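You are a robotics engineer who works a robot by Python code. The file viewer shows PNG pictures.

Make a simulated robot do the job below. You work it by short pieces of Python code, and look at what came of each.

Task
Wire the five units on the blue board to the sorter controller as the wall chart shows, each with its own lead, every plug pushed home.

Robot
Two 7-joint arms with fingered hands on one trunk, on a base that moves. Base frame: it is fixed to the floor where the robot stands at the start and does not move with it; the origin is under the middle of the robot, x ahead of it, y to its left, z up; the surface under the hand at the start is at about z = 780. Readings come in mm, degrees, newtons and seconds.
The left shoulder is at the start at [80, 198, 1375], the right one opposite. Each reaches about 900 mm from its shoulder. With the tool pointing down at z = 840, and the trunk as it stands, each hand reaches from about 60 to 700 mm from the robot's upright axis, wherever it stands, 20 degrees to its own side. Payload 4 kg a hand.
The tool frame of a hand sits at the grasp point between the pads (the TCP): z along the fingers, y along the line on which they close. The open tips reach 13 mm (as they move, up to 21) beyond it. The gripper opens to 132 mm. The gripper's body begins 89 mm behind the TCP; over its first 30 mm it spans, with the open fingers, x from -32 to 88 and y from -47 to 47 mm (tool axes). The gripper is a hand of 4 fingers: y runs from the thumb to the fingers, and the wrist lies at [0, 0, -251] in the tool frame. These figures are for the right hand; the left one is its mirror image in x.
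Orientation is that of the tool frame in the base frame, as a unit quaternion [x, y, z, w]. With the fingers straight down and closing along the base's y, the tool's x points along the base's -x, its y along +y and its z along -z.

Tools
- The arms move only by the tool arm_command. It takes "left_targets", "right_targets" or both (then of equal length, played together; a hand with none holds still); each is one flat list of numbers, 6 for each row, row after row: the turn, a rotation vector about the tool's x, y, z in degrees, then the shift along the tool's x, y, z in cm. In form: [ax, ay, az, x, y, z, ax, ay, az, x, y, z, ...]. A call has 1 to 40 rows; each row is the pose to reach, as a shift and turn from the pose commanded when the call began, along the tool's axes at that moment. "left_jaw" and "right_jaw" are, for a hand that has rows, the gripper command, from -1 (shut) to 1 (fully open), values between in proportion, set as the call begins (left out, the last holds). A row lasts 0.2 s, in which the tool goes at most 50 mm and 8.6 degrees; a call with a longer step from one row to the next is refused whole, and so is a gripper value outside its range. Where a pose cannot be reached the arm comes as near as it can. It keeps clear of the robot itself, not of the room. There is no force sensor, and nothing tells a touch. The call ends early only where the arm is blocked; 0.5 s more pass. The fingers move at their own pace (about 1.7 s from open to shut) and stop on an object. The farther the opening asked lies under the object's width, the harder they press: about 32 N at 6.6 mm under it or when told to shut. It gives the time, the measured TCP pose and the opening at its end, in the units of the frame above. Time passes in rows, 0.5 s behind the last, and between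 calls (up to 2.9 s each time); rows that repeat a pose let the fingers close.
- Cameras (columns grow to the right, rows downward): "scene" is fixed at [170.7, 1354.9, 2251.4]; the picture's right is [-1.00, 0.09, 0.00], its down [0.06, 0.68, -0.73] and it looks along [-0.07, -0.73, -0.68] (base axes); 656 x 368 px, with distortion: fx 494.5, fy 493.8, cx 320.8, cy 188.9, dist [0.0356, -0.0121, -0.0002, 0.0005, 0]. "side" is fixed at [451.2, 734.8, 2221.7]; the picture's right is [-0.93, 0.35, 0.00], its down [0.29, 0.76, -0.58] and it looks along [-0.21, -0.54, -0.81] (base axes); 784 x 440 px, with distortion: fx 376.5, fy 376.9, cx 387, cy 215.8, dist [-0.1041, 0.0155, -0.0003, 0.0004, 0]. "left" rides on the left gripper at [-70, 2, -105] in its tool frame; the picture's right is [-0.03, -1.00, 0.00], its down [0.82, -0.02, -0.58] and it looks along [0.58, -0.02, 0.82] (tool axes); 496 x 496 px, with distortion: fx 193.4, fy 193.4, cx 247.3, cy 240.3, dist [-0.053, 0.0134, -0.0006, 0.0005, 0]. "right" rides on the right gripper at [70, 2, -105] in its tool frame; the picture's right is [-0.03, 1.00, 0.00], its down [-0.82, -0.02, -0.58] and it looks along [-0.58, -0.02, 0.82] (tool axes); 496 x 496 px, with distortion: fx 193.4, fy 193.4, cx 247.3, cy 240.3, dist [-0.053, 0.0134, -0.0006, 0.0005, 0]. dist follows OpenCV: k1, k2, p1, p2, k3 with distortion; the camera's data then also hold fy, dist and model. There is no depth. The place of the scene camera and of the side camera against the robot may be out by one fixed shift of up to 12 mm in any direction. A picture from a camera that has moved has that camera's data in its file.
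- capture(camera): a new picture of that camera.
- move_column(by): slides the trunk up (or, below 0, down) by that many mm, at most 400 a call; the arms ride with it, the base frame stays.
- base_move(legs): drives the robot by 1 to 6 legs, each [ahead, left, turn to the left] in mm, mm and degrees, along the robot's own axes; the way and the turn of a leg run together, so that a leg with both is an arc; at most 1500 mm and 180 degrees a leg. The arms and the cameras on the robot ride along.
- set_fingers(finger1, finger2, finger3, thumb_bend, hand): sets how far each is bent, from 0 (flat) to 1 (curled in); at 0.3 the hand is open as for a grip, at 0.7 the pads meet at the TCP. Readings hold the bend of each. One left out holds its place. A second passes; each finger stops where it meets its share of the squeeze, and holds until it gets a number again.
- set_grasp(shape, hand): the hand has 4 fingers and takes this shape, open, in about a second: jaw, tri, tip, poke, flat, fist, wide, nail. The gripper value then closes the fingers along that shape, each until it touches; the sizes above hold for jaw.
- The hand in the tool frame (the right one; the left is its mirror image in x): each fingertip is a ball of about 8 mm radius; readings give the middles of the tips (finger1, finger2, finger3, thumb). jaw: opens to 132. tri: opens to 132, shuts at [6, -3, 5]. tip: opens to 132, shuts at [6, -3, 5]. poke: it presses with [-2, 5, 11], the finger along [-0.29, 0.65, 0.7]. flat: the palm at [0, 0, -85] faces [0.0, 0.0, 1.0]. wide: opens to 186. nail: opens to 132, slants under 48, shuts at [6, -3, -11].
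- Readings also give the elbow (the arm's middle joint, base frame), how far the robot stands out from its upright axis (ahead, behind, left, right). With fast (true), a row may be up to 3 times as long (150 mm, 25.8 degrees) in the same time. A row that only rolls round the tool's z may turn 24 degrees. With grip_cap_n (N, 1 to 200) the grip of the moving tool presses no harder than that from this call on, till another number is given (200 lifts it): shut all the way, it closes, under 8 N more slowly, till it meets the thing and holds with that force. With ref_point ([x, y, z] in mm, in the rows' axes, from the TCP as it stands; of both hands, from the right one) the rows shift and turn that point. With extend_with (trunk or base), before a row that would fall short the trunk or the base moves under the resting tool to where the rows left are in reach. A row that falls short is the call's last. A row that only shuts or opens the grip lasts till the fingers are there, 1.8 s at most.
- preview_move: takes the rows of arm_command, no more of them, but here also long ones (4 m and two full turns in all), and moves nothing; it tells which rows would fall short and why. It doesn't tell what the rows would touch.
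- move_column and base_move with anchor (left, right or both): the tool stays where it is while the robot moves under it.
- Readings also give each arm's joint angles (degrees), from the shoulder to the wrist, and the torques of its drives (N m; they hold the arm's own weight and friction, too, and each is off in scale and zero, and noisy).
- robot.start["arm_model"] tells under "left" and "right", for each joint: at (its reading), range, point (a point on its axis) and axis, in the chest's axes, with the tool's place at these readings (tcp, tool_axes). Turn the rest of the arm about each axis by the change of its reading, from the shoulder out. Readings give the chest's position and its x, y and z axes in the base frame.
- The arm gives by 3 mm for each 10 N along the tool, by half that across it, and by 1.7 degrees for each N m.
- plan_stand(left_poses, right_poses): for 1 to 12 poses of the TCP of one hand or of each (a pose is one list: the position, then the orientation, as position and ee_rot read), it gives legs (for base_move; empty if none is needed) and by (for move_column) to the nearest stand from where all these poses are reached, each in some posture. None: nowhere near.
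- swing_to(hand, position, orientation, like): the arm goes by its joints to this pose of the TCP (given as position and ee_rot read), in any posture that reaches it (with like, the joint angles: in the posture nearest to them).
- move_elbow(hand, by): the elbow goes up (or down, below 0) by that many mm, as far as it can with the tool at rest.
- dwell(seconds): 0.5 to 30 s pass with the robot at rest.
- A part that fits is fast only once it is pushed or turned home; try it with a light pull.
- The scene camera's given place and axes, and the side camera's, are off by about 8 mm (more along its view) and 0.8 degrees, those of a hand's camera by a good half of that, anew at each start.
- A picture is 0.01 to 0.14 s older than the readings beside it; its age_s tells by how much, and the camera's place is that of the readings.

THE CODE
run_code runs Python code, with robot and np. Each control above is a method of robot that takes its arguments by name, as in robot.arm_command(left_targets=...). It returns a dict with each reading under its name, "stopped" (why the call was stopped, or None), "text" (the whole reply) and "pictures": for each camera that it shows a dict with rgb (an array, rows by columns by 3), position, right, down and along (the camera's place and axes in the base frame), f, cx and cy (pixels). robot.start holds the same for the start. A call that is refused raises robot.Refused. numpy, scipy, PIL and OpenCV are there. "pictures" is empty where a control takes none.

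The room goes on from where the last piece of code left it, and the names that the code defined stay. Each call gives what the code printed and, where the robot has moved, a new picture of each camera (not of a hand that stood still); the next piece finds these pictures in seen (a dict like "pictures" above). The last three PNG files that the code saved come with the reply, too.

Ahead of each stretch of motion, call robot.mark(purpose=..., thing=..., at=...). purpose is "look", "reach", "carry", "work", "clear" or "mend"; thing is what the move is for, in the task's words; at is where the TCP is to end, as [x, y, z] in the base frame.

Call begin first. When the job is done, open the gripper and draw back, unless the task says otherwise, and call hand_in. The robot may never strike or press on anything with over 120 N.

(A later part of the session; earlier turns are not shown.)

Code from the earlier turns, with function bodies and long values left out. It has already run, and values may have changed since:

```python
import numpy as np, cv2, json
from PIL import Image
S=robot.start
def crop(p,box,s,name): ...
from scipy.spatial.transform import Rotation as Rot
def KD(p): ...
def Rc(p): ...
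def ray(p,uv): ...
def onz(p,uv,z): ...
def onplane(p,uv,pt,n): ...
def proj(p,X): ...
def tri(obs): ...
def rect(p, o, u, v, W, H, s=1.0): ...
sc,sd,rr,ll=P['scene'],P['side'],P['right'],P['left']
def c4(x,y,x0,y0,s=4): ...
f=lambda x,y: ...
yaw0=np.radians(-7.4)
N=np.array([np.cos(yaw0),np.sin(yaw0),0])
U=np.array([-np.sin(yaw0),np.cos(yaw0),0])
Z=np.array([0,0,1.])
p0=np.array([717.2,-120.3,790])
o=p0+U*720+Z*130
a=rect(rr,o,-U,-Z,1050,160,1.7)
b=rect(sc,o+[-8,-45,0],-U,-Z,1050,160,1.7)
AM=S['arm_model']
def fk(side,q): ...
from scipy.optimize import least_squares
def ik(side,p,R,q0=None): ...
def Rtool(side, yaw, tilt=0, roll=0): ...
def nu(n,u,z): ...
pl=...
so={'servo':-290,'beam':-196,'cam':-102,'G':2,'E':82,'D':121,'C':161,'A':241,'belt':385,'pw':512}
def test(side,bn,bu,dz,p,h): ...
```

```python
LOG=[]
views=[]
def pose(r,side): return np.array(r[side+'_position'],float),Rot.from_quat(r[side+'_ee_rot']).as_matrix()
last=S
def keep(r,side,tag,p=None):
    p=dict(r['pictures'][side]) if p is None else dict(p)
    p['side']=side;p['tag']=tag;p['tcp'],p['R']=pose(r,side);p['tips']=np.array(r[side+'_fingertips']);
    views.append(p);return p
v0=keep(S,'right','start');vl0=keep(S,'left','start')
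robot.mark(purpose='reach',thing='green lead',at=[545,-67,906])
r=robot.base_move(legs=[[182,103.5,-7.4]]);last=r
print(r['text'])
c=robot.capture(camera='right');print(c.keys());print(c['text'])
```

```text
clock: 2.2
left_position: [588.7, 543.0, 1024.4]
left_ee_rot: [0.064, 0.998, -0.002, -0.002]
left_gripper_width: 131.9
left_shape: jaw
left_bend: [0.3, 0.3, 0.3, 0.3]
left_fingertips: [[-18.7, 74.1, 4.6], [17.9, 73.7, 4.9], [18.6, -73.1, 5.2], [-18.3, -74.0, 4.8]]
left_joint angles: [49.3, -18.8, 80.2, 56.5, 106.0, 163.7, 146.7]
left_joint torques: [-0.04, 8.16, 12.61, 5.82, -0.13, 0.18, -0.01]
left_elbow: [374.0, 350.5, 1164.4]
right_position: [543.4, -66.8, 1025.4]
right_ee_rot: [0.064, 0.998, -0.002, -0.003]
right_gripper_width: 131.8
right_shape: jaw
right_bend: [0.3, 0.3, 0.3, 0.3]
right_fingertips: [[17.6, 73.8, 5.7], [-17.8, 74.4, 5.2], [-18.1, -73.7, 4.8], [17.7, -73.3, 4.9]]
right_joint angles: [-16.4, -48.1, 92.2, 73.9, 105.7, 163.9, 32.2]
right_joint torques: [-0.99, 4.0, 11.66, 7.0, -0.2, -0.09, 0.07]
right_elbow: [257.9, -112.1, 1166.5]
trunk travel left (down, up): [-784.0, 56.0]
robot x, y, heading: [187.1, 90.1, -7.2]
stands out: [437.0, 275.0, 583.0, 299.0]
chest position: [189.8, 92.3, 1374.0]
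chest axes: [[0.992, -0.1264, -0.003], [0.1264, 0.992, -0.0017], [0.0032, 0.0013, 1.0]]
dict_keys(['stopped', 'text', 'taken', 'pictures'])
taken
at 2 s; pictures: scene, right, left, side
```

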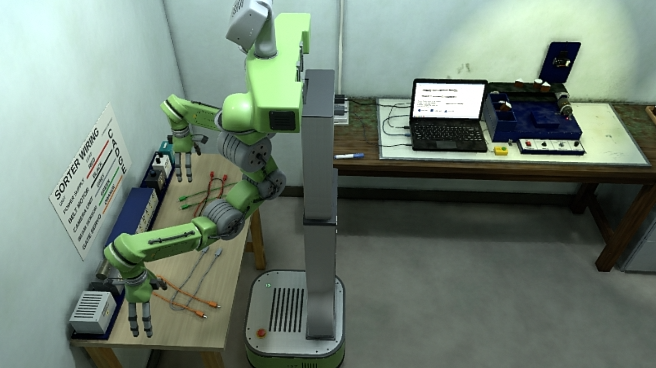

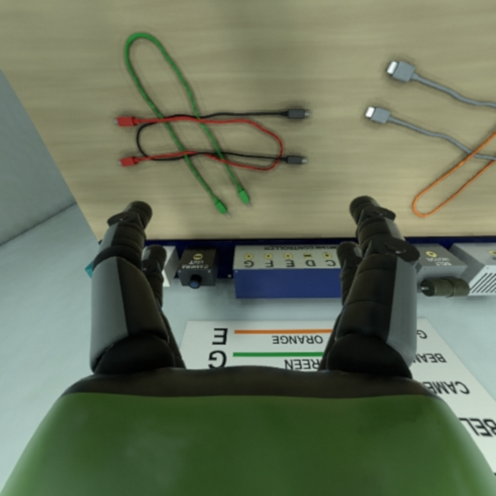

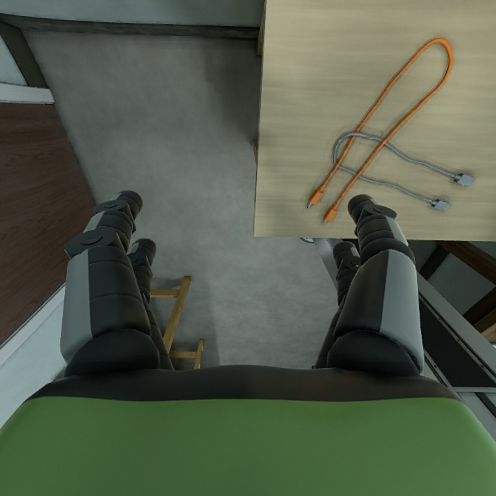

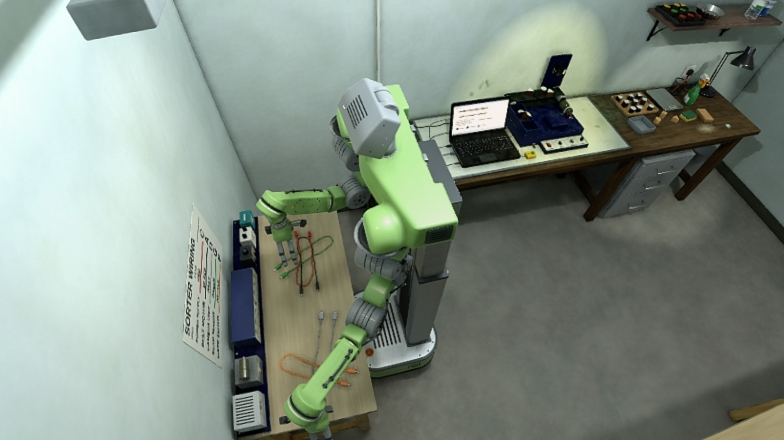

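```python
def snap(side,tag,n=4,r=None):
    r=last if r is None else r
    ps=[robot.capture(camera=side)['pictures'][side] for i in range(n)]
    p=dict(ps[-1]);p['rgb']=np.mean([q['rgb'].astype(np.float32) for q in ps],axis=0).round().astype(np.uint8)
    return keep(r,side,tag,p)
v1=snap('right','base');vl1=snap('left','base')
print({k:v1[k] for k in ['position','right','down','along']})
r=robot.move_column(by=-120);last=r
print(r['text'])
v2=snap('right','low');vl2=snap('left','low')
def top(p,n1,u1,W,H,s,z=785): return rect(p,nu(n1,u1,z),-U,-N,W,H,s)
Image.fromarray(top(v2,680,130,380,300,4)).save('a.png')
Image.fromarray(np.rot90(v2['rgb'],2)).resize((1240,1240),Image.LANCZOS).save('b.png')
```

```text
{'position': array([ 475.8,  -55.9, 1129.4]), 'right': array([ 0.1524,  0.9884, -0.0021]), 'down': array([ 0.8103, -0.1237,  0.5729]), 'along': array([ 0.5659, -0.0889, -0.8196])}
clock: 4.1
left_position: [585.5, 541.6, 905.0]
left_ee_rot: [0.063, 0.998, -0.001, -0.001]
left_gripper_width: 131.9
left_shape: jaw
left_bend: [0.3, 0.3, 0.3, 0.3]
left_fingertips: [[-18.7, 74.1, 4.6], [17.9, 73.7, 4.9], [18.6, -73.1, 5.2], [-18.3, -74.0, 4.8]]
left_joint angles: [49.3, -18.2, 78.2, 58.2, 105.1, 164.6, 145.8]
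left_joint torques: [-0.53, 9.32, 12.09, 6.01, -0.01, 0.04, 0.06]
left_elbow: [373.8, 351.4, 1045.2]
right_position: [540.9, -66.2, 905.8]
right_ee_rot: [0.064, 0.998, -0.001, -0.001]
right_gripper_width: 131.8
right_shape: jaw
right_bend: [0.3, 0.3, 0.3, 0.3]
right_fingertips: [[17.6, 73.8, 5.7], [-17.8, 74.4, 5.2], [-18.1, -73.7, 4.8], [17.7, -73.3, 4.9]]
right_joint angles: [-16.5, -47.1, 90.1, 75.2, 104.6, 165.1, 31.1]
right_joint torques: [-0.94, 5.25, 11.23, 6.83, -0.07, -0.24, 0.12]
right_elbow: [256.4, -111.9, 1046.2]
trunk travel left (down, up): [-664.0, 176.0]
robot x, y, heading: [187.0, 90.1, -7.2]
stands out: [434.0, 275.0, 583.0, 299.0]
chest position: [186.1, 91.2, 1259.0]
chest axes: [[0.992, -0.1264, -0.0011], [0.1264, 0.992, -0.0008], [0.0012, 0.0007, 1.0]]
at 4 s; pictures: scene, right, left, side, a.png, b.png
```

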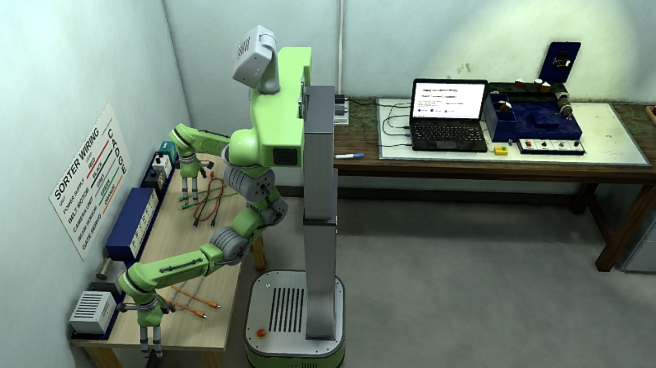

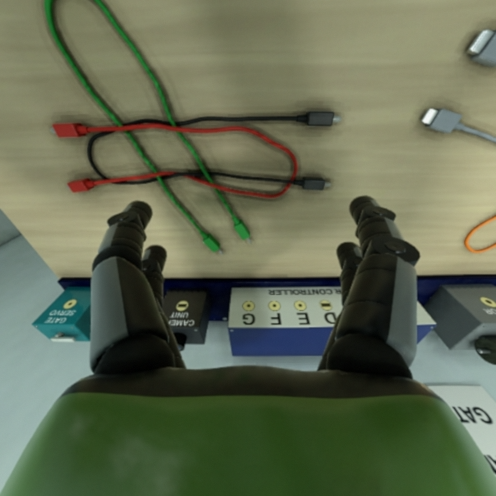

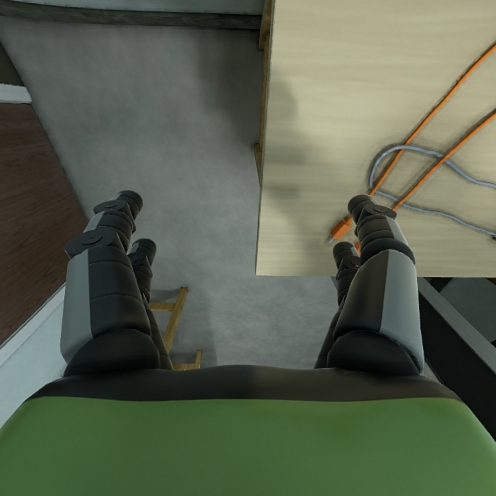

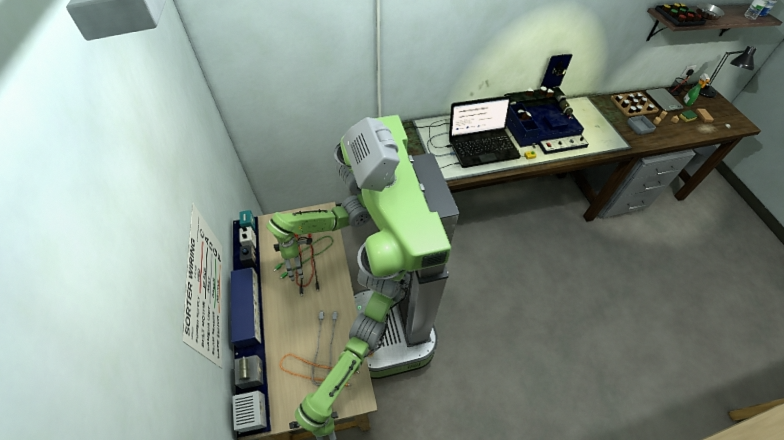

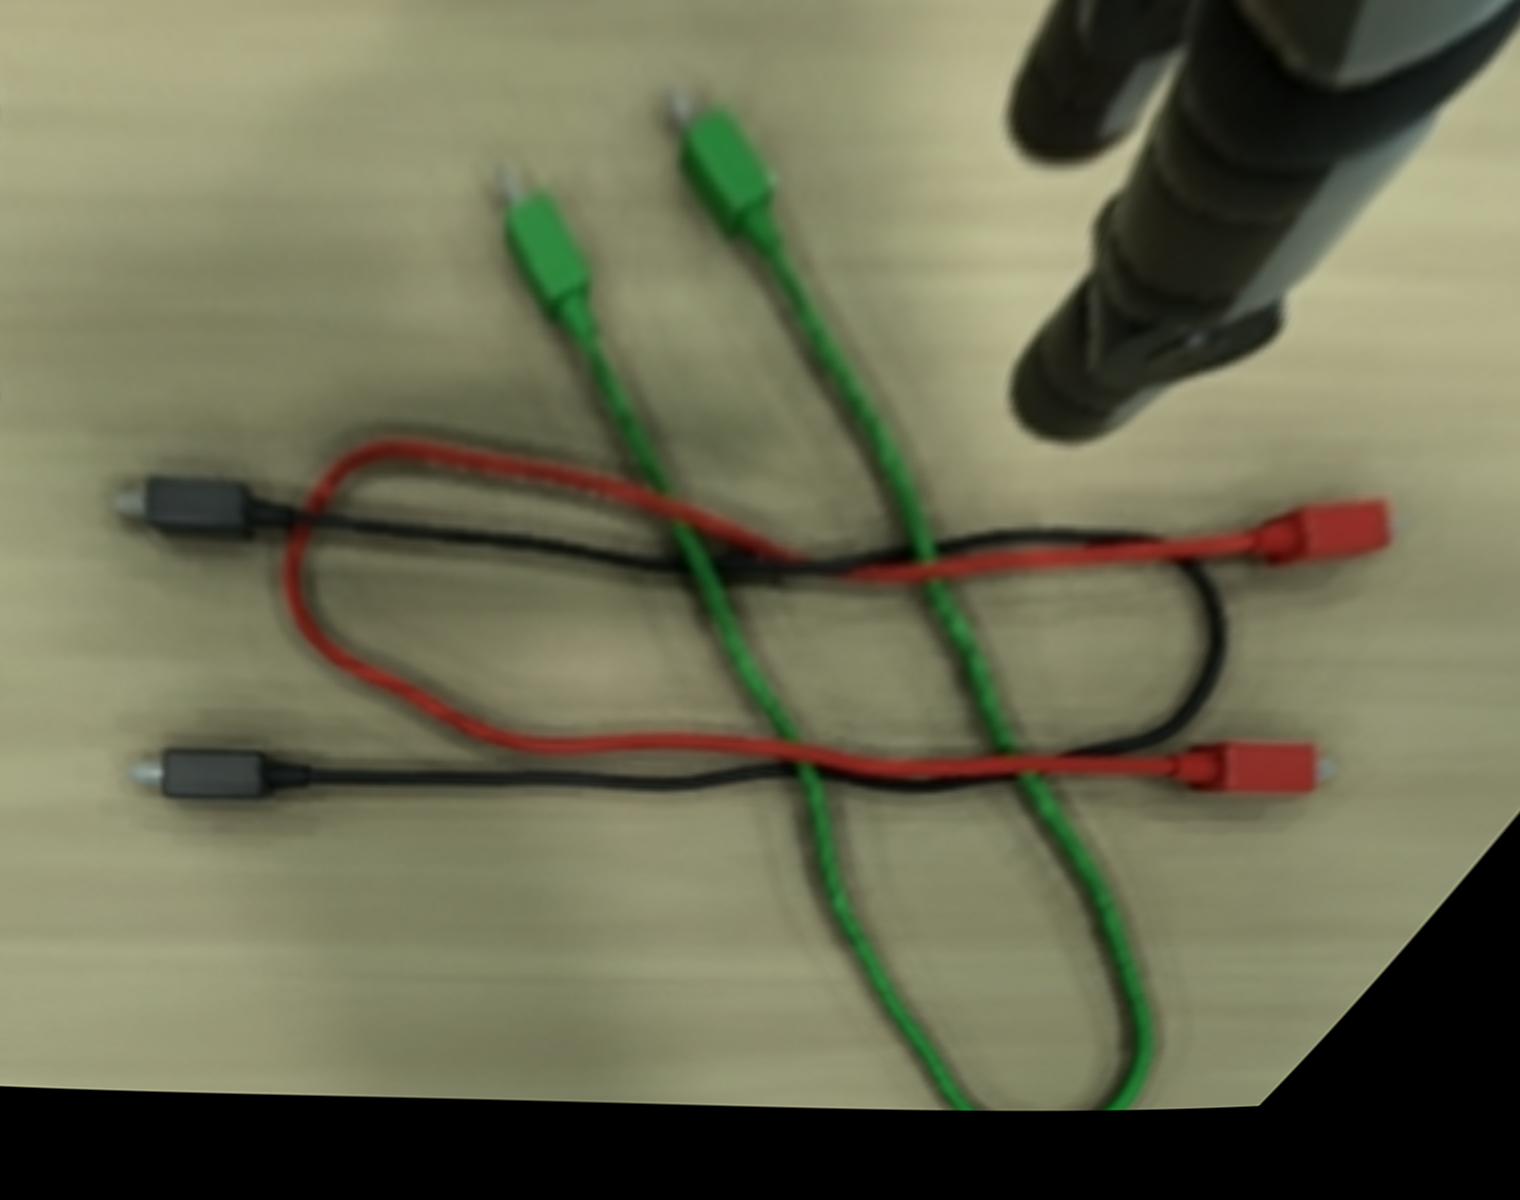

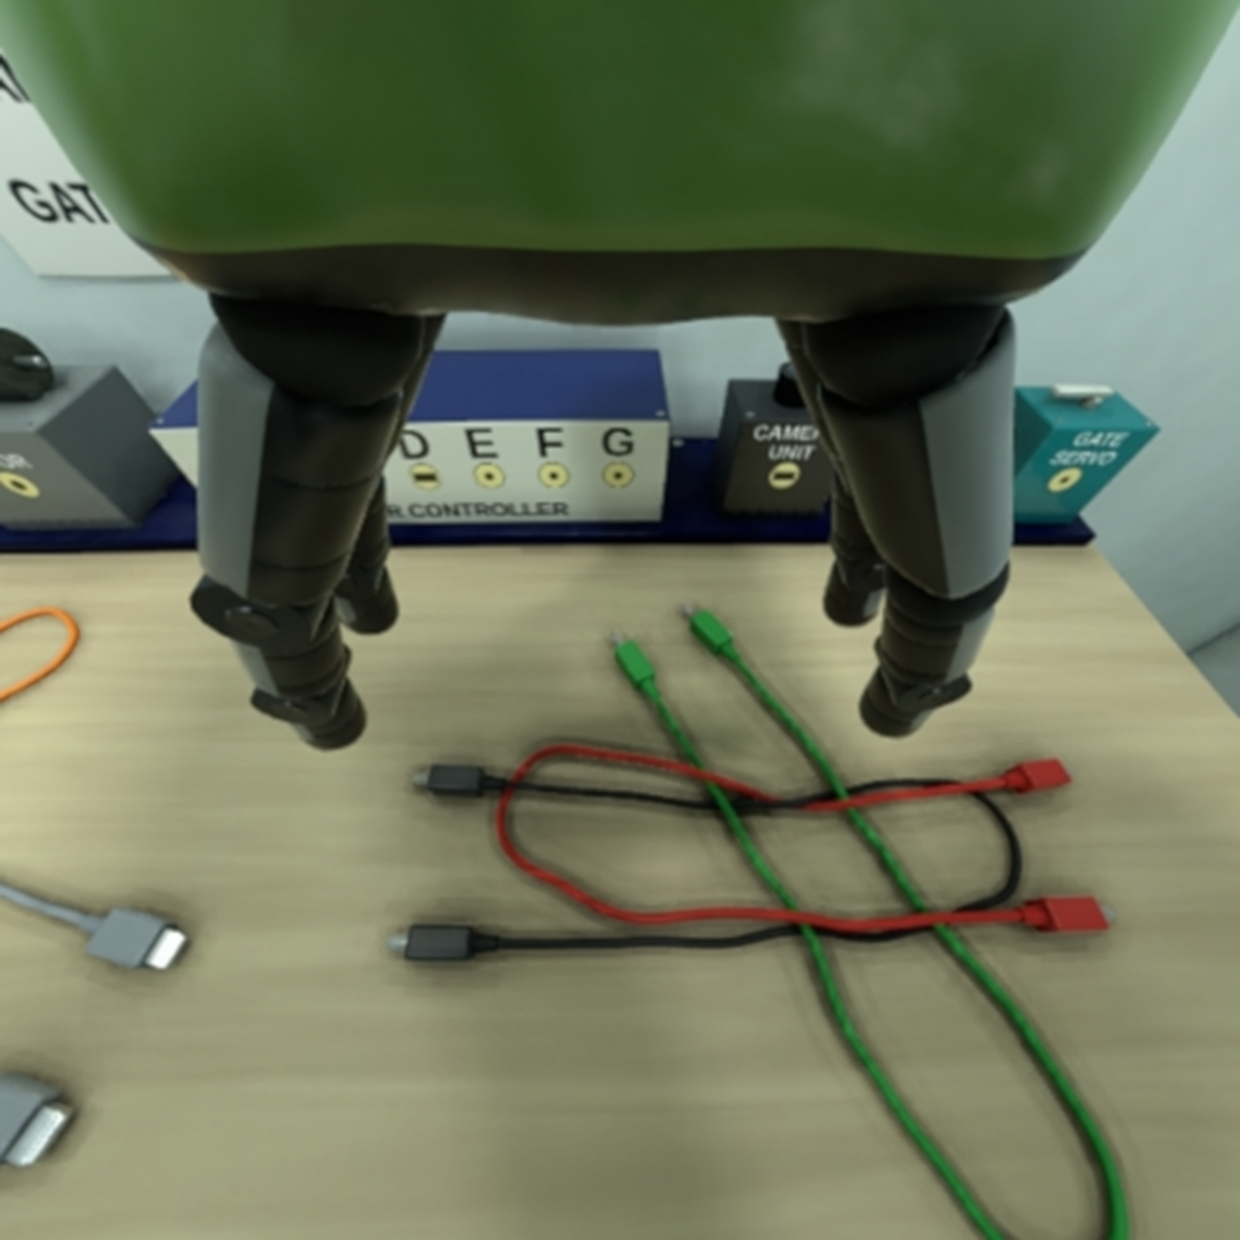

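```python
def zoom(p,box,s,pts=None,lines=None,gamma=1.0,flip=False):
    x0,y0,x1,y1=[int(round(b)) for b in box]
    im=Image.fromarray(p['rgb']).crop((x0,y0,x1,y1)).resize(((x1-x0)*s,(y1-y0)*s),Image.BICUBIC)
    im=(255*(np.array(im)/255.)**gamma).astype(np.uint8).copy()
    T=lambda q:((np.array(q)-[x0,y0]+.5)*s-.5)
    for q in (pts if pts is not None else []):
        a=T(q);cv2.circle(im,(int(a[0]*16),int(a[1]*16)),32,(255,0,255),-1,cv2.LINE_AA,4)
    for L in (lines or []):
        cv2.polylines(im,[(T(L)*16).astype(np.int32)],False,(0,255,255),1,cv2.LINE_AA,4)
    return np.ascontiguousarray(np.rot90(im,2)) if flip else im
def ballout(p,c,r):
    d=c-p['position'];d/=np.linalg.norm(d);a=np.cross(d,[0.3,0.1,1]);a/=np.linalg.norm(a);b=np.cross(d,a)
    t=np.linspace(0,2*np.pi,40)[:,None]
    return proj(p,c+r*(a*np.cos(t)+b*np.sin(t)))
ims=[]
for v in [v2,vl2]:
    print(v['R'].T@(v['position']-v['tcp']), (v['R'].T@Rc(v)).T.round(4))
    W=v['tcp']+v['tips']@v['R'].T
    L=[ballout(v,c,8) for c in W]
    ims.append(np.hstack([zoom(v,(100,185,180,285),9,proj(v,W),L,0.6),zoom(v,(325,185,405,285),9,proj(v,W),L,0.6)]))
Image.fromarray(ims[0]).save('a.png');Image.fromarray(ims[1]).save('b.png')
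```

```text
[  69.33296324    0.35352574 -103.47166389] [[-0.0247  0.9996 -0.0013]
 [-0.8162 -0.021  -0.5774]
 [-0.5773 -0.0132  0.8165]]
[ -69.98743119    1.9160048  -107.13537418] [[-2.510e-02 -9.997e-01 -2.000e-04]
 [ 8.161e-01 -2.040e-02 -5.775e-01]
 [ 5.774e-01 -1.480e-02  8.163e-01]]
at 4 s; pictures: a.png, b.png
```

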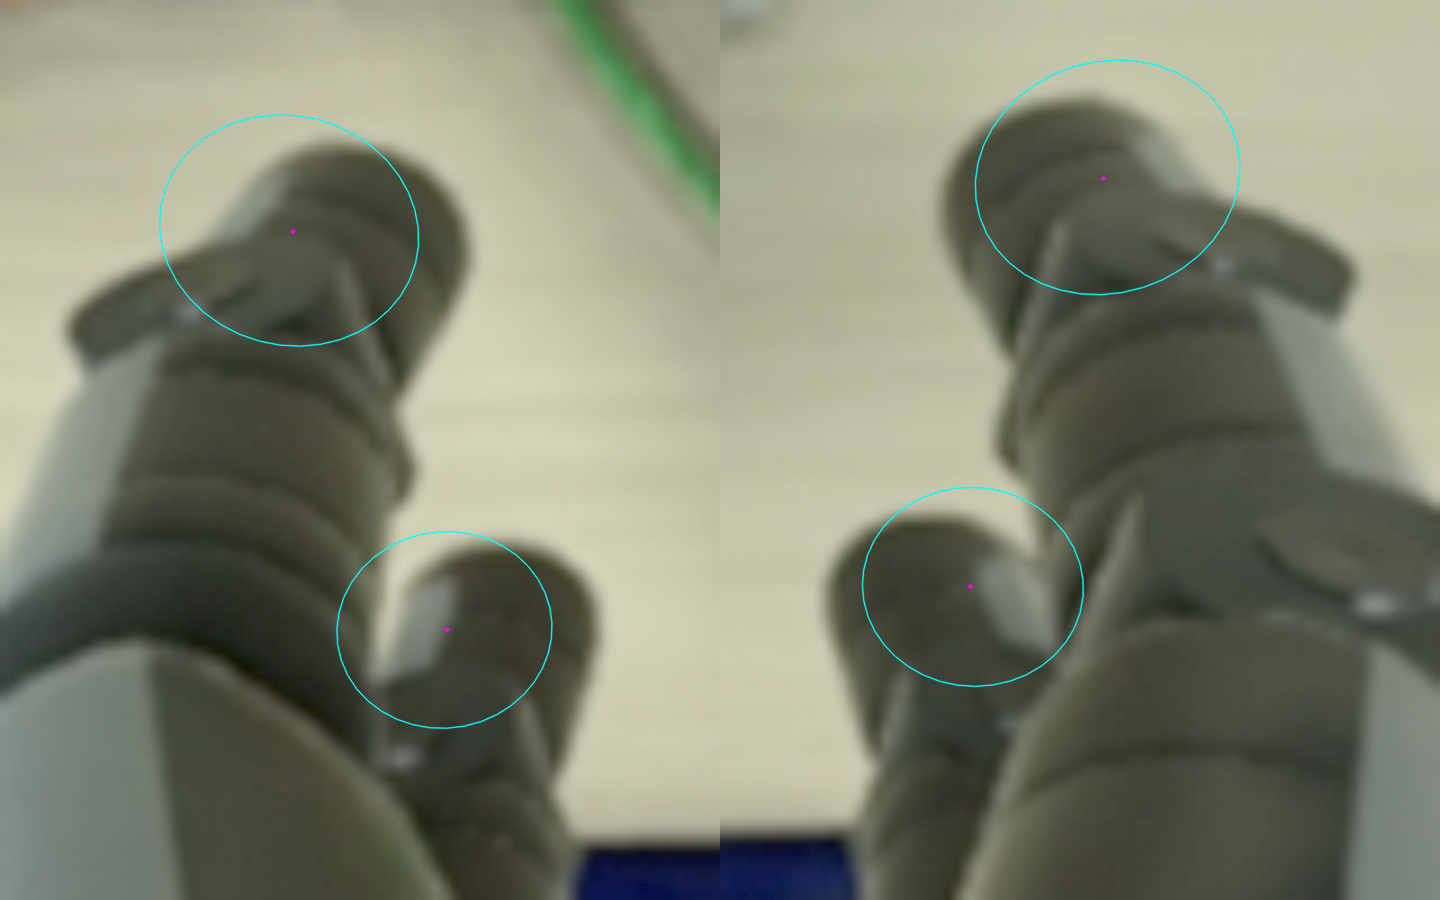

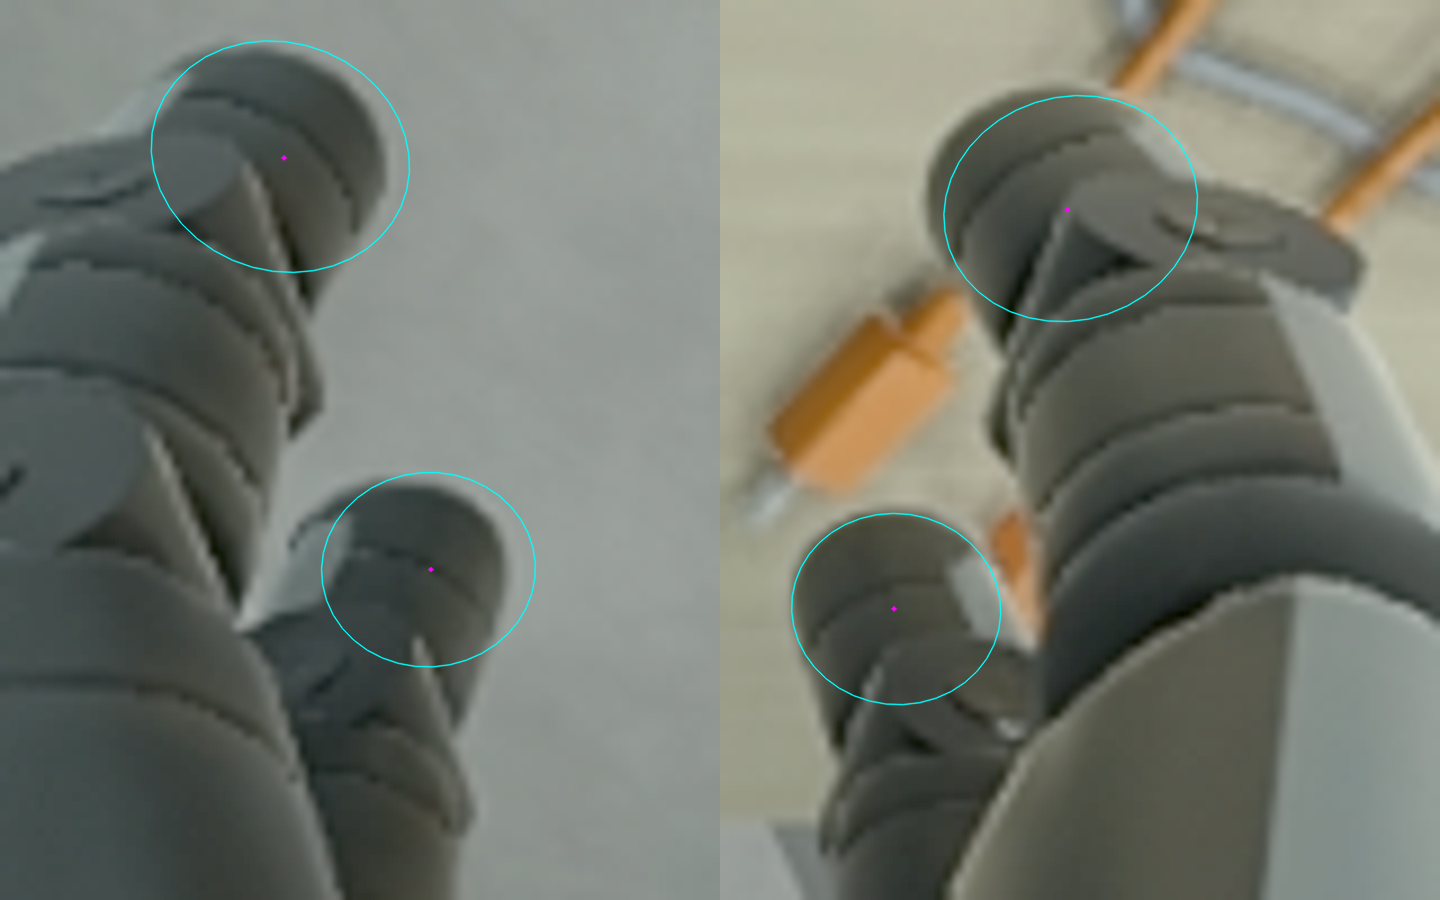

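```python
from scipy.ndimage import map_coordinates, gaussian_filter
def edge_pts(img,c,r0,r1,angs):
    g=img.astype(float).mean(2);out=[]
    for a in angs:
        d=np.array([np.cos(np.radians(a)),-np.sin(np.radians(a))]);rs=np.arange(r0,r1,0.1)
        q=np.array(c)+rs[:,None]*d
        v=map_coordinates(g,[q[:,1],q[:,0]],order=3);gr=np.gradient(gaussian_filter(v,4))
        out.append(q[np.argmax(gr)])
    return np.array(out)
TE={}
cs={'right':[((138.5,213),[18,-73.9,5],range(-10,110,8)),((155,256),[-18,-73.9,5],range(-10,110,8)),((362,208),[18,73.9,5],range(80,195,8)),((348,252.5),[-18,73.9,5],range(80,195,8))],
    'left':[((129,202.5),[-18,73.9,5],range(-10,110,8)),((144,249),[18,73.9,5],range(-10,110,8)),((361.5,207),[-18,-73.9,5],range(80,195,8)),((344,252),[18,-73.9,5],range(80,195,8))]}
ims=[]
for side,v in [('right',v2),('left',vl2)]:
    TE[side]=[(np.array(t,float),edge_pts(v['rgb'],c,7,16,an)) for c,t,an in cs[side]]
    pts=np.vstack([e for t,e in TE[side]])
    ims.append(np.hstack([zoom(v,(100,185,180,275),6,pts,None,0.6),zoom(v,(325,185,405,275),6,pts,None,0.6)]))
Image.fromarray(np.vstack(ims)).save('a.png')
def face(p,u1,W,s,n=726.7,z1=880,H=100): return rect(p,nu(n,u1,z1),-U,-Z,W,H,s)
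Image.fromarray(np.vstack([face(v,200,550,3) for v in [v0,v1,v2]])).save('b.png')
Image.fromarray(np.hstack([top(v,680,250,500,330,1.3) for v in [v0,v1,v2]])).save('c.png')
```

```text
at 4 s; pictures: a.png, b.png, c.png
```

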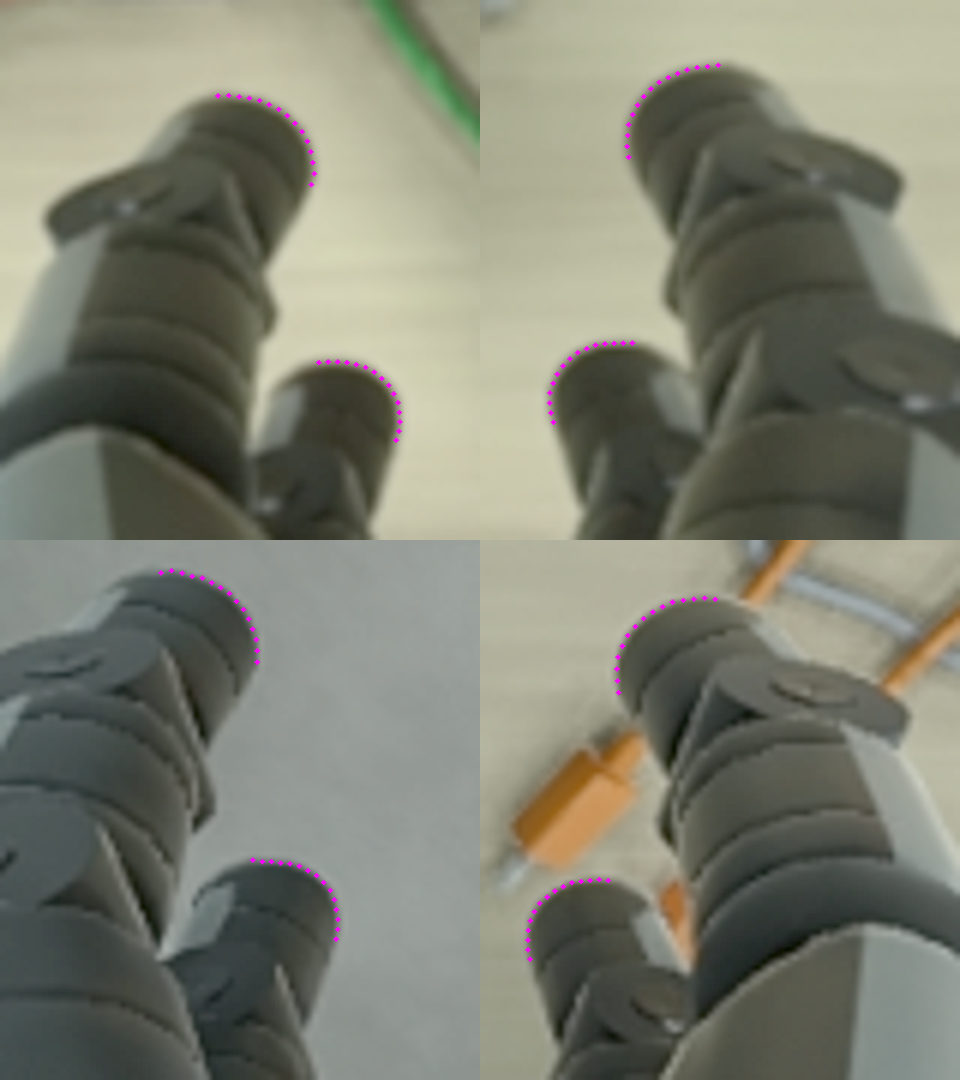

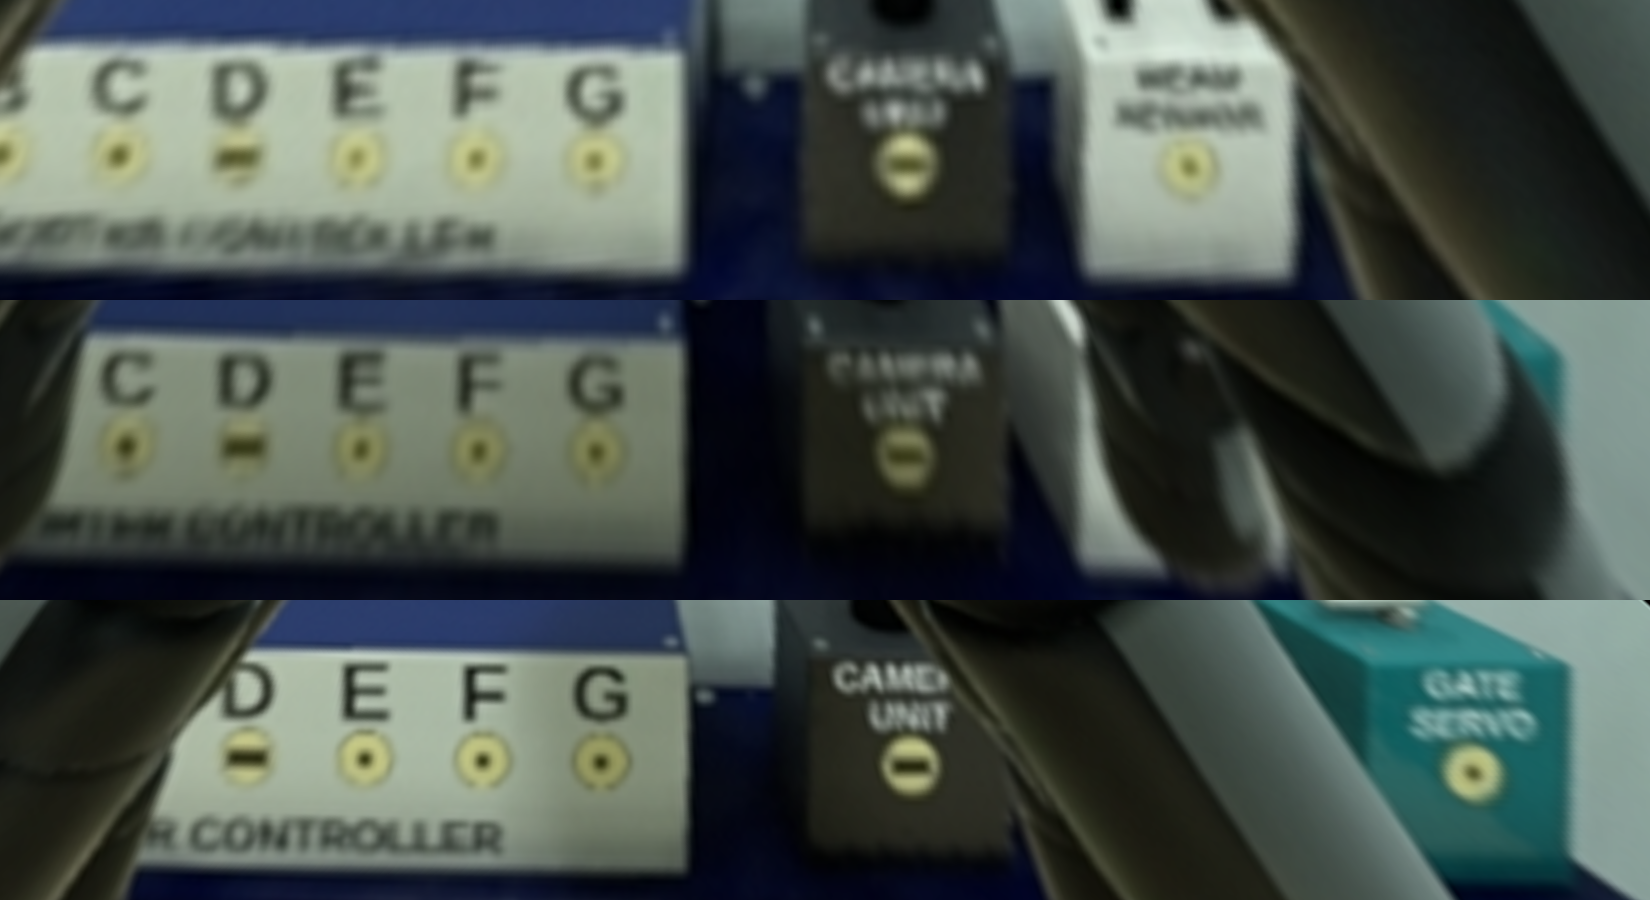

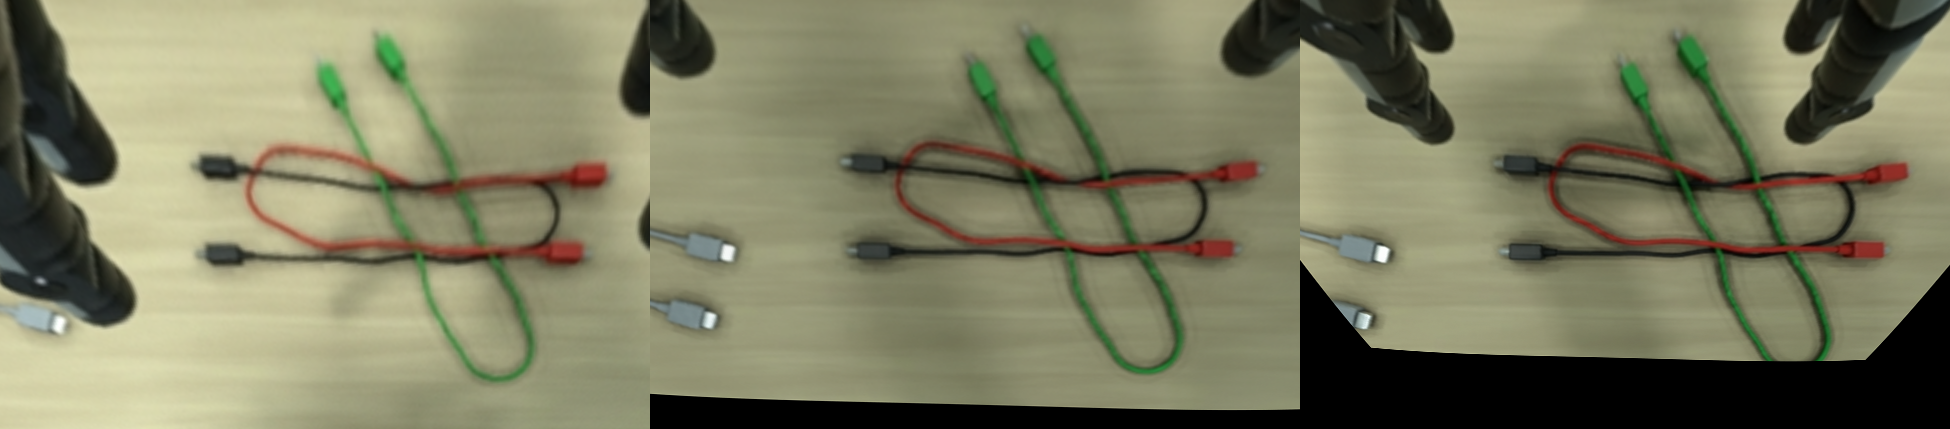

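```python
M0={s:(v['R'].T@(v['position']-v['tcp']),Rot.from_matrix(v['R'].T@Rc(v)).as_matrix()) for s,v in [('right',v2),('left',vl2)]}
MX={'right':np.zeros(6),'left':np.zeros(6)}
def toolpose(v,d=None):
    d=v.get('d',np.zeros(6)) if d is None else d
    return v['tcp']+d[:3],Rot.from_rotvec(np.radians(d[3:])).as_matrix()@v['R']
def mount(side,m=None):
    m=MX[side] if m is None else m
    t,R=M0[side];return t+m[:3],Rot.from_rotvec(np.radians(m[3:])).as_matrix()@R
def mkcam(v,pos,R):
    q={k:v[k] for k in ['f','fy','cx','cy','dist','rgb']};q['position']=pos;q['right'],q['down'],q['along']=R.T;return q
def cam(v,m=None,d=None):
    t,R=mount(v['side'],m);p,Rt=toolpose(v,d);return mkcam(v,p+Rt@t,Rt@R)
def tcam(v,m=None):
    t,R=mount(v['side'],m);return mkcam(v,t,R)
def patch(v,X,a,b,h,s=4):
    return rect(cam(v),X-a*h-b*h,a,b,2*h,2*h,s)
def match(vr,v,X,a,b,h=12,srch=6,s=4):
    A=patch(vr,X,a,b,h,s).astype(np.float32);B=patch(v,X,a,b,h+srch,s).astype(np.float32)
    A=cv2.GaussianBlur(A,(0,0),2);B=cv2.GaussianBlur(B,(0,0),2)
    c=cv2.matchTemplate(B,A,cv2.TM_CCOEFF_NORMED);j,i=np.unravel_index(c.argmax(),c.shape)
    if not(0<i<c.shape[1]-1 and 0<j<c.shape[0]-1): return None,0
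    dx=.5*(c[j,i-1]-c[j,i+1])/(c[j,i-1]-2*c[j,i]+c[j,i+1]);dy=.5*(c[j-1,i]-c[j+1,i])/(c[j-1,i]-2*c[j,i]+c[j+1,i])
    Y=X+a*((i+dx)/s-srch)+b*((j+dy)/s-srch)
    return proj(cam(v),Y),c.max()
def hole(v,X,r=5.0,s=6,it=4):
    # centre of the dark hole in the yellow disc, in pixels
    X=np.array(X,float)
    A=patch(v,X,-U,-Z,14,s).astype(float);g=A[...,:2].mean(2);yl=np.clip(A[...,:2].mean(2)-A[...,2],0,None)
    xs=np.arange(g.shape[1])/s-14;xx,yy=np.meshgrid(xs,xs)
    k=gaussian_filter(g,5*s)-gaussian_filter(g,1.5*s)+1.5*gaussian_filter(yl,5*s);k[np.hypot(xx,yy)>7]=-1e9
    j,i=np.unravel_index(k.argmax(),k.shape);c=np.array([xs[i],xs[j]])
    for _ in range(it):
        m=np.hypot(xx-c[0],yy-c[1])<r;lo=g[m].min();hi=np.percentile(g[m],80)
        w=np.clip(lo+.7*(hi-lo)-g,0,None)*m;c=np.array([(w*xx).sum(),(w*yy).sum()])/w.sum()
    return proj(cam(v),X-U*c[0]-Z*c[1])
OBS=[];PT={}
def add(name,v,uv,sig=0.3):
    global OBS
    OBS=[o for o in OBS if not(o[0]==name and o[1] is v)];OBS.append((name,v,np.array(uv),sig))
def feat(name,X,vr,vs,a,b,h=12,sig=0.35,thr=0.8):
    PT[name]=np.array(X,float);add(name,vr,proj(cam(vr),X),sig)
    for v in vs:
        uv,c=match(vr,v,np.array(X),a,b,h)
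        if uv is not None and c>thr: add(name,v,uv,sig)
        else: print('nomatch',name,v['tag'],c)
CTRL='GFEDCBA'
def ba(verbose=True):
    global N,U,yaw0
    vs=[];[vs.append(o[1]) for o in OBS if not any(o[1] is w for w in vs)]
    names=sorted({o[0] for o in OBS});ni={n:i for i,n in enumerate(names)}
    byv=[[o for o in OBS if o[1] is v] for v in vs]
    x0=np.r_[MX['right'],MX['left'],8.,8.,yaw0,np.concatenate([v.get('d',np.zeros(6)) for v in vs]),np.concatenate([PT[n] for n in names])]
    X00=np.array([PT[n] for n in names])
    def un(x): return {'right':x[:6],'left':x[6:12]},x[12:14],x[14],x[15:15+6*len(vs)].reshape(-1,6),x[15+6*len(vs):].reshape(-1,3)
    def res(x,det=False):
        m,rad,yw,d,X=un(x);o=[];info=[]
        for v,ob,dd in zip(vs,byv,d):
            e=proj(cam(v,m[v['side']],dd),X[[ni[q[0]] for q in ob]])-np.array([q[2] for q in ob])
            info.append((v['tag'],v['side'],{q[0]:ee.round(2).tolist() for q,ee in zip(ob,e) if np.abs(ee).max()>2*q[3]},np.sqrt((e**2).mean()).round(2)))
            e=e/np.array([q[3] for q in ob])[:,None];e=e/(1+(e/3)**2)**.25
            o.append(e.ravel());o.append(dd/[.3,.3,.3,.06,.06,.06])
        for s,v in [('right',v2),('left',vl2)]:
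            c=tcam(v,m[s]);o.append(m[s]/[4,4,4,.45,.45,.45])
            for t,E in TE[s]:
                w=t-c['position'];dd=ray(c,E);o.append((np.linalg.norm(w-(dd@w)[:,None]*dd,axis=1)-rad[0])/1.0)
        o.append((rad-8)/.3);o.append(((X-X00)/200).ravel())
        Uu=np.array([-np.sin(yw),np.cos(yw),0]);Nn=np.array([np.cos(yw),np.sin(yw),0])
        for i,k in enumerate(CTRL[1:],1):
            if k in ni: o.append((X[ni[k]]-X[ni['G']]-40*i*Uu)/.15)
        return info if det else np.concatenate(o)
    s=least_squares(res,x0,x_scale=np.r_[np.ones(14),.01,np.ones(len(x0)-15)],max_nfev=25)
    m,rad,yw,d,X=un(s.x)
    sd_=np.sqrt(np.diag(np.linalg.inv(s.jac.T@s.jac)));sm,_,sy,_,sX=un(sd_)
    for k in m: MX[k]=m[k].copy()
    for v,dd in zip(vs,d): v['d']=dd.copy()
    for n in names: PT[n]=X[ni[n]].copy()
    yaw0=yw;N=np.array([np.cos(yw),np.sin(yw),0]);U=np.array([-np.sin(yw),np.cos(yw),0])
    if verbose:
        for k in m: print(k,'mount',mount(k)[0].round(2),m[k][3:].round(2),'sd',sm[k].round(2))
        print('rad',rad[0].round(2),'yaw',np.degrees(yw).round(2),np.degrees(sy).round(2))
        for i in res(s.x,True): print(i)
        for n in names:
            if not n.startswith('_'): print(n,tonu(PT[n]).round(1),sX[ni[n]].round(2))
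def tonu(X): return np.array([X@N,X@U,X[2]])
SU={'C':160,'D':120,'E':80,'F':40,'G':0,'cam':-102,'beam':-196,'servo':-291}
for k,vs in {'C':[v0,v1],'D':[v0,v1,v2],'E':[v0,v1,v2],'F':[v0,v1,v2],'G':[v0,v1,v2],'cam':[v0,v1,v2],'beam':[v0],'servo':[v2]}.items():
    PT[k]=nu(726.7,SU[k],827)
    for v in vs: add(k,v,hole(v,PT[k],r=8 if k in('D','cam') else 5),0.3)
for k in 'EFG': feat('_L'+k,nu(726.7,SU[k],849),v2,[v0,v1],-U,-Z,11)
feat('_txt',nu(726.7,55,802),v2,[v0,v1],-U,-Z,10)
tp=lambda x,y:nu(680-y/4,130-x/4,785)
for k,xy in dict(g1=(728,172),g2=(545,252),k1=(197,507),k2=(213,773),r1=(1340,530),r2=(1265,768),c1=(305,520),c2=(925,570),c3=(805,760),c4=(1020,765),c5=(1190,560),c6=(380,455)).items():
    feat('t'+k,tp(*xy),v2,[v0,v1],-U,-N,18,0.5)
ba()
```

```text
right mount [  74.06    0.32 -109.  ] [0.26 0.26 0.07] sd [0.45 0.54 0.64 0.17 0.15 0.12]
left mount [ -68.81    0.29 -106.38] [ 0.16 -0.3   0.2 ] sd [0.8  1.14 0.78 0.35 0.38 0.21]
rad 8.1 yaw -7.92 0.33
('start', 'right', {}, np.float64(0.2))
('base', 'right', {}, np.float64(0.16))
('low', 'right', {}, np.float64(0.13))
C [724.3 165.  828.1] [1.04 0.73 1.2 ]
D [724.3 125.  828.1] [0.99 0.72 1.19]
E [724.3  85.  828.1] [0.99 0.72 1.2 ]
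F [724.3  44.9 828.1] [1.03 0.71 1.2 ]
G [724.3   5.  828.1] [1.12 0.71 1.19]
beam [ 726.2 -195.2  826.4] [147.66  68.59 116.17]
cam [725.8 -99.5 826.7] [1.8  1.16 1.81]
servo [ 725.2 -287.8  826.9] [ 97.32 151.66  86.78]
tc1 [546.3  58.9 782.9] [1.4  0.88 3.39]
tc2 [ 535.3 -102.3  781.1] [0.96 1.17 2.42]
tc3 [485.3 -71.2 781.9] [0.75 0.88 2.25]
tc4 [ 484.5 -127.4  782.2] [0.78 1.11 2.02]
tc5 [ 538.4 -171.6  782.2] [0.96 1.51 2.23]
tc6 [563.1  39.4 782.5] [1.57 0.77 3.47]
tg1 [635.5 -49.3 784.8] [2.15 1.17 3.27]
tg2 [613.5  -2.4 786.4] [2.1  0.83 3.48]
tk1 [548.1  85.6 786.6] [1.46 1.11 3.37]
tk2 [480.5  82.  784.2] [0.81 0.98 2.68]
tr1 [ 544.9 -205.9  786.2] [0.98 1.58 2.04]
tr2 [ 484.1 -190.5  782.7] [0.84 1.29 1.83]
at 4 s; pictures: none, as the robot has not moved
```

```python
from scipy.spatial.transform import Slerp
CMD={}
def heading(side,R):
    fw=-R[:,0] if side=='right' else R[:,0]
    return np.degrees(np.arctan2(fw[1],fw[0]))
PIN={'right':np.array([-18,0,5.]),'left':np.array([18,0,5.])}   # front pinch in the tool frame
def hd(h): return np.array([np.cos(np.radians(h)),np.sin(np.radians(h)),0])
def tcp_for(side,pinch,R): return np.array(pinch)-R@PIN[side]
def path(p0,R0,wps,Rs,speed=38,rot=7.5,turn=None,nmin=2,ease=True):
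    # smooth path through the rounded polygon p0..wps; turn: explicit yaw change (deg) for long turns
    pts=np.array([p0]+list(wps),float)
    for _ in range(4):
        if len(pts)<3: break
        q=[pts[0]]
        for i in range(len(pts)-1):
            a,b=pts[i],pts[i+1]
            if i>0:q.append(.75*a+.25*b)
            if i<len(pts)-2:q.append(.25*a+.75*b)
        pts=np.array(q+[pts[-1]])
    s=np.r_[0,np.cumsum(np.linalg.norm(np.diff(pts,axis=0),axis=1))]+np.arange(len(pts))*1e-9
    rv=Rot.from_matrix(Rs@R0.T).as_rotvec()
    if turn is not None:
        rest=Rot.from_matrix(Rs@(Rot.from_euler('z',turn,degrees=True).as_matrix()@R0).T).as_rotvec()
        ang=abs(turn)+np.degrees(np.linalg.norm(rest))
    else: ang=np.degrees(np.linalg.norm(rv))
    k=1.3 if ease else 1
    n=int(max(nmin,np.ceil(k*s[-1]/speed),np.ceil(k*ang/rot)))
    t=np.arange(1,n+1)/n
    if ease:
        a=.22;vm=1/(1-a);t=np.where(t<a,vm*t*t/2/a,np.where(t>1-a,1-vm*(1-t)**2/2/a,vm*(t-a/2)))
    out=[]
    for x in t:
        p=np.array([np.interp(x*s[-1],s,pts[:,j]) for j in range(3)])
        R=Rot.from_rotvec(rv*x).as_matrix()@R0 if turn is None else Rot.from_rotvec(rest*x).as_matrix()@Rot.from_euler('z',turn*x,degrees=True).as_matrix()@R0
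        out.append((p,R))
    return out
def rows(p0,R0,poses):
    o=[]
    for p,R in poses: o+=list(np.degrees(Rot.from_matrix(R0.T@R).as_rotvec()))+list(R0.T@(p-p0)/10)
    return [float(x) for x in o]
def status(r,side):
    p,R=pose(r,side);pc=p+R@PIN[side]
    s=f"t={r['clock']} stop={r['stopped']} {side} pinch nu={tonu(pc).round(2)} head={heading(side,R):.2f} zax={tonu(R[:,2]).round(4)} w={r[side+'_gripper_width']}"
    if side in CMD: s+=f" meas-cmd={tonu(p-CMD[side][0]).round(2)} rot={tonu(np.degrees(Rot.from_matrix(R@CMD[side][1].T).as_rotvec())).round(2)}"
    print(s);print('  tips',r[side+'_fingertips'],'bend',r[side+'_bend']);print('  q',r[side+'_joint angles'],'tau',r[side+'_joint torques'],'chest z',r['chest position'][2])
def play(side,poses,w=None,preview=False,**kw):
    global last
    p0,R0=CMD[side]
    a={side+'_targets':rows(p0,R0,poses)}
    if preview: return robot.preview_move(**a)
    if w is not None: a[side+'_jaw']=w/66-1
    r=robot.arm_command(**a,**kw);last=r;CMD[side]=poses[-1];LOG.append(r);status(r,side)
    if r['stopped']: print(r['text'])
    return r
def go(side,wps,R,w=None,preview=False,**kw):
    p0,R0=CMD[side]
    return play(side,path(p0,R0,[tcp_for(side,q,R) for q in wps],R,**kw),w,preview)
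CMD['right']=pose(last,'right');CMD['left']=pose(last,'left')
R=Rtool('right',22);g=PT['tg2'].copy();g[2]=780+8.5
print(go('right',[g+Z*45],R,preview=True)['text'])
robot.mark(purpose='reach',thing='green lead plug',at=tcp_for('right',g,R).tolist())
r=go('right',[g+Z*45],R,w=30,speed=18)
v3=snap('right','over g2')
Image.fromarray(zoom(v3,(120,130,380,390),5,flip=True,gamma=.8)).save('a.png')
```

```text
every row is in reach
right fingertips at the last pose, as now bent (base frame): [[545.0, -33.0, 835.0], [579.0, -20.0, 835.0], [634.0, -157.0, 834.0], [601.0, -170.0, 834.0]]
t=6.5 stop=None right pinch nu=[612.03  -2.83 835.31] head=21.90 zax=[-6.0e-04  1.9e-03 -1.0e+00] w=30.3 meas-cmd=[-1.47 -0.41  1.8 ] rot=[ 0.11  0.04 -0.1 ]
  tips [[17.5, 21.8, 5.4], [-17.7, 21.6, 5.1], [-17.7, -21.8, 4.7], [18.8, -23.7, 5.3]] bend [0.61, 0.61, 0.61, 0.6]
  q [-10.5, -32.6, 75.1, 67.5, 124.5, 142.2, 15.8] tau [-0.87, 6.57, 11.47, 7.03, -0.08, -0.18, 0.12] chest z 1261.5
at 7 s; pictures: scene, right, side, a.png
```

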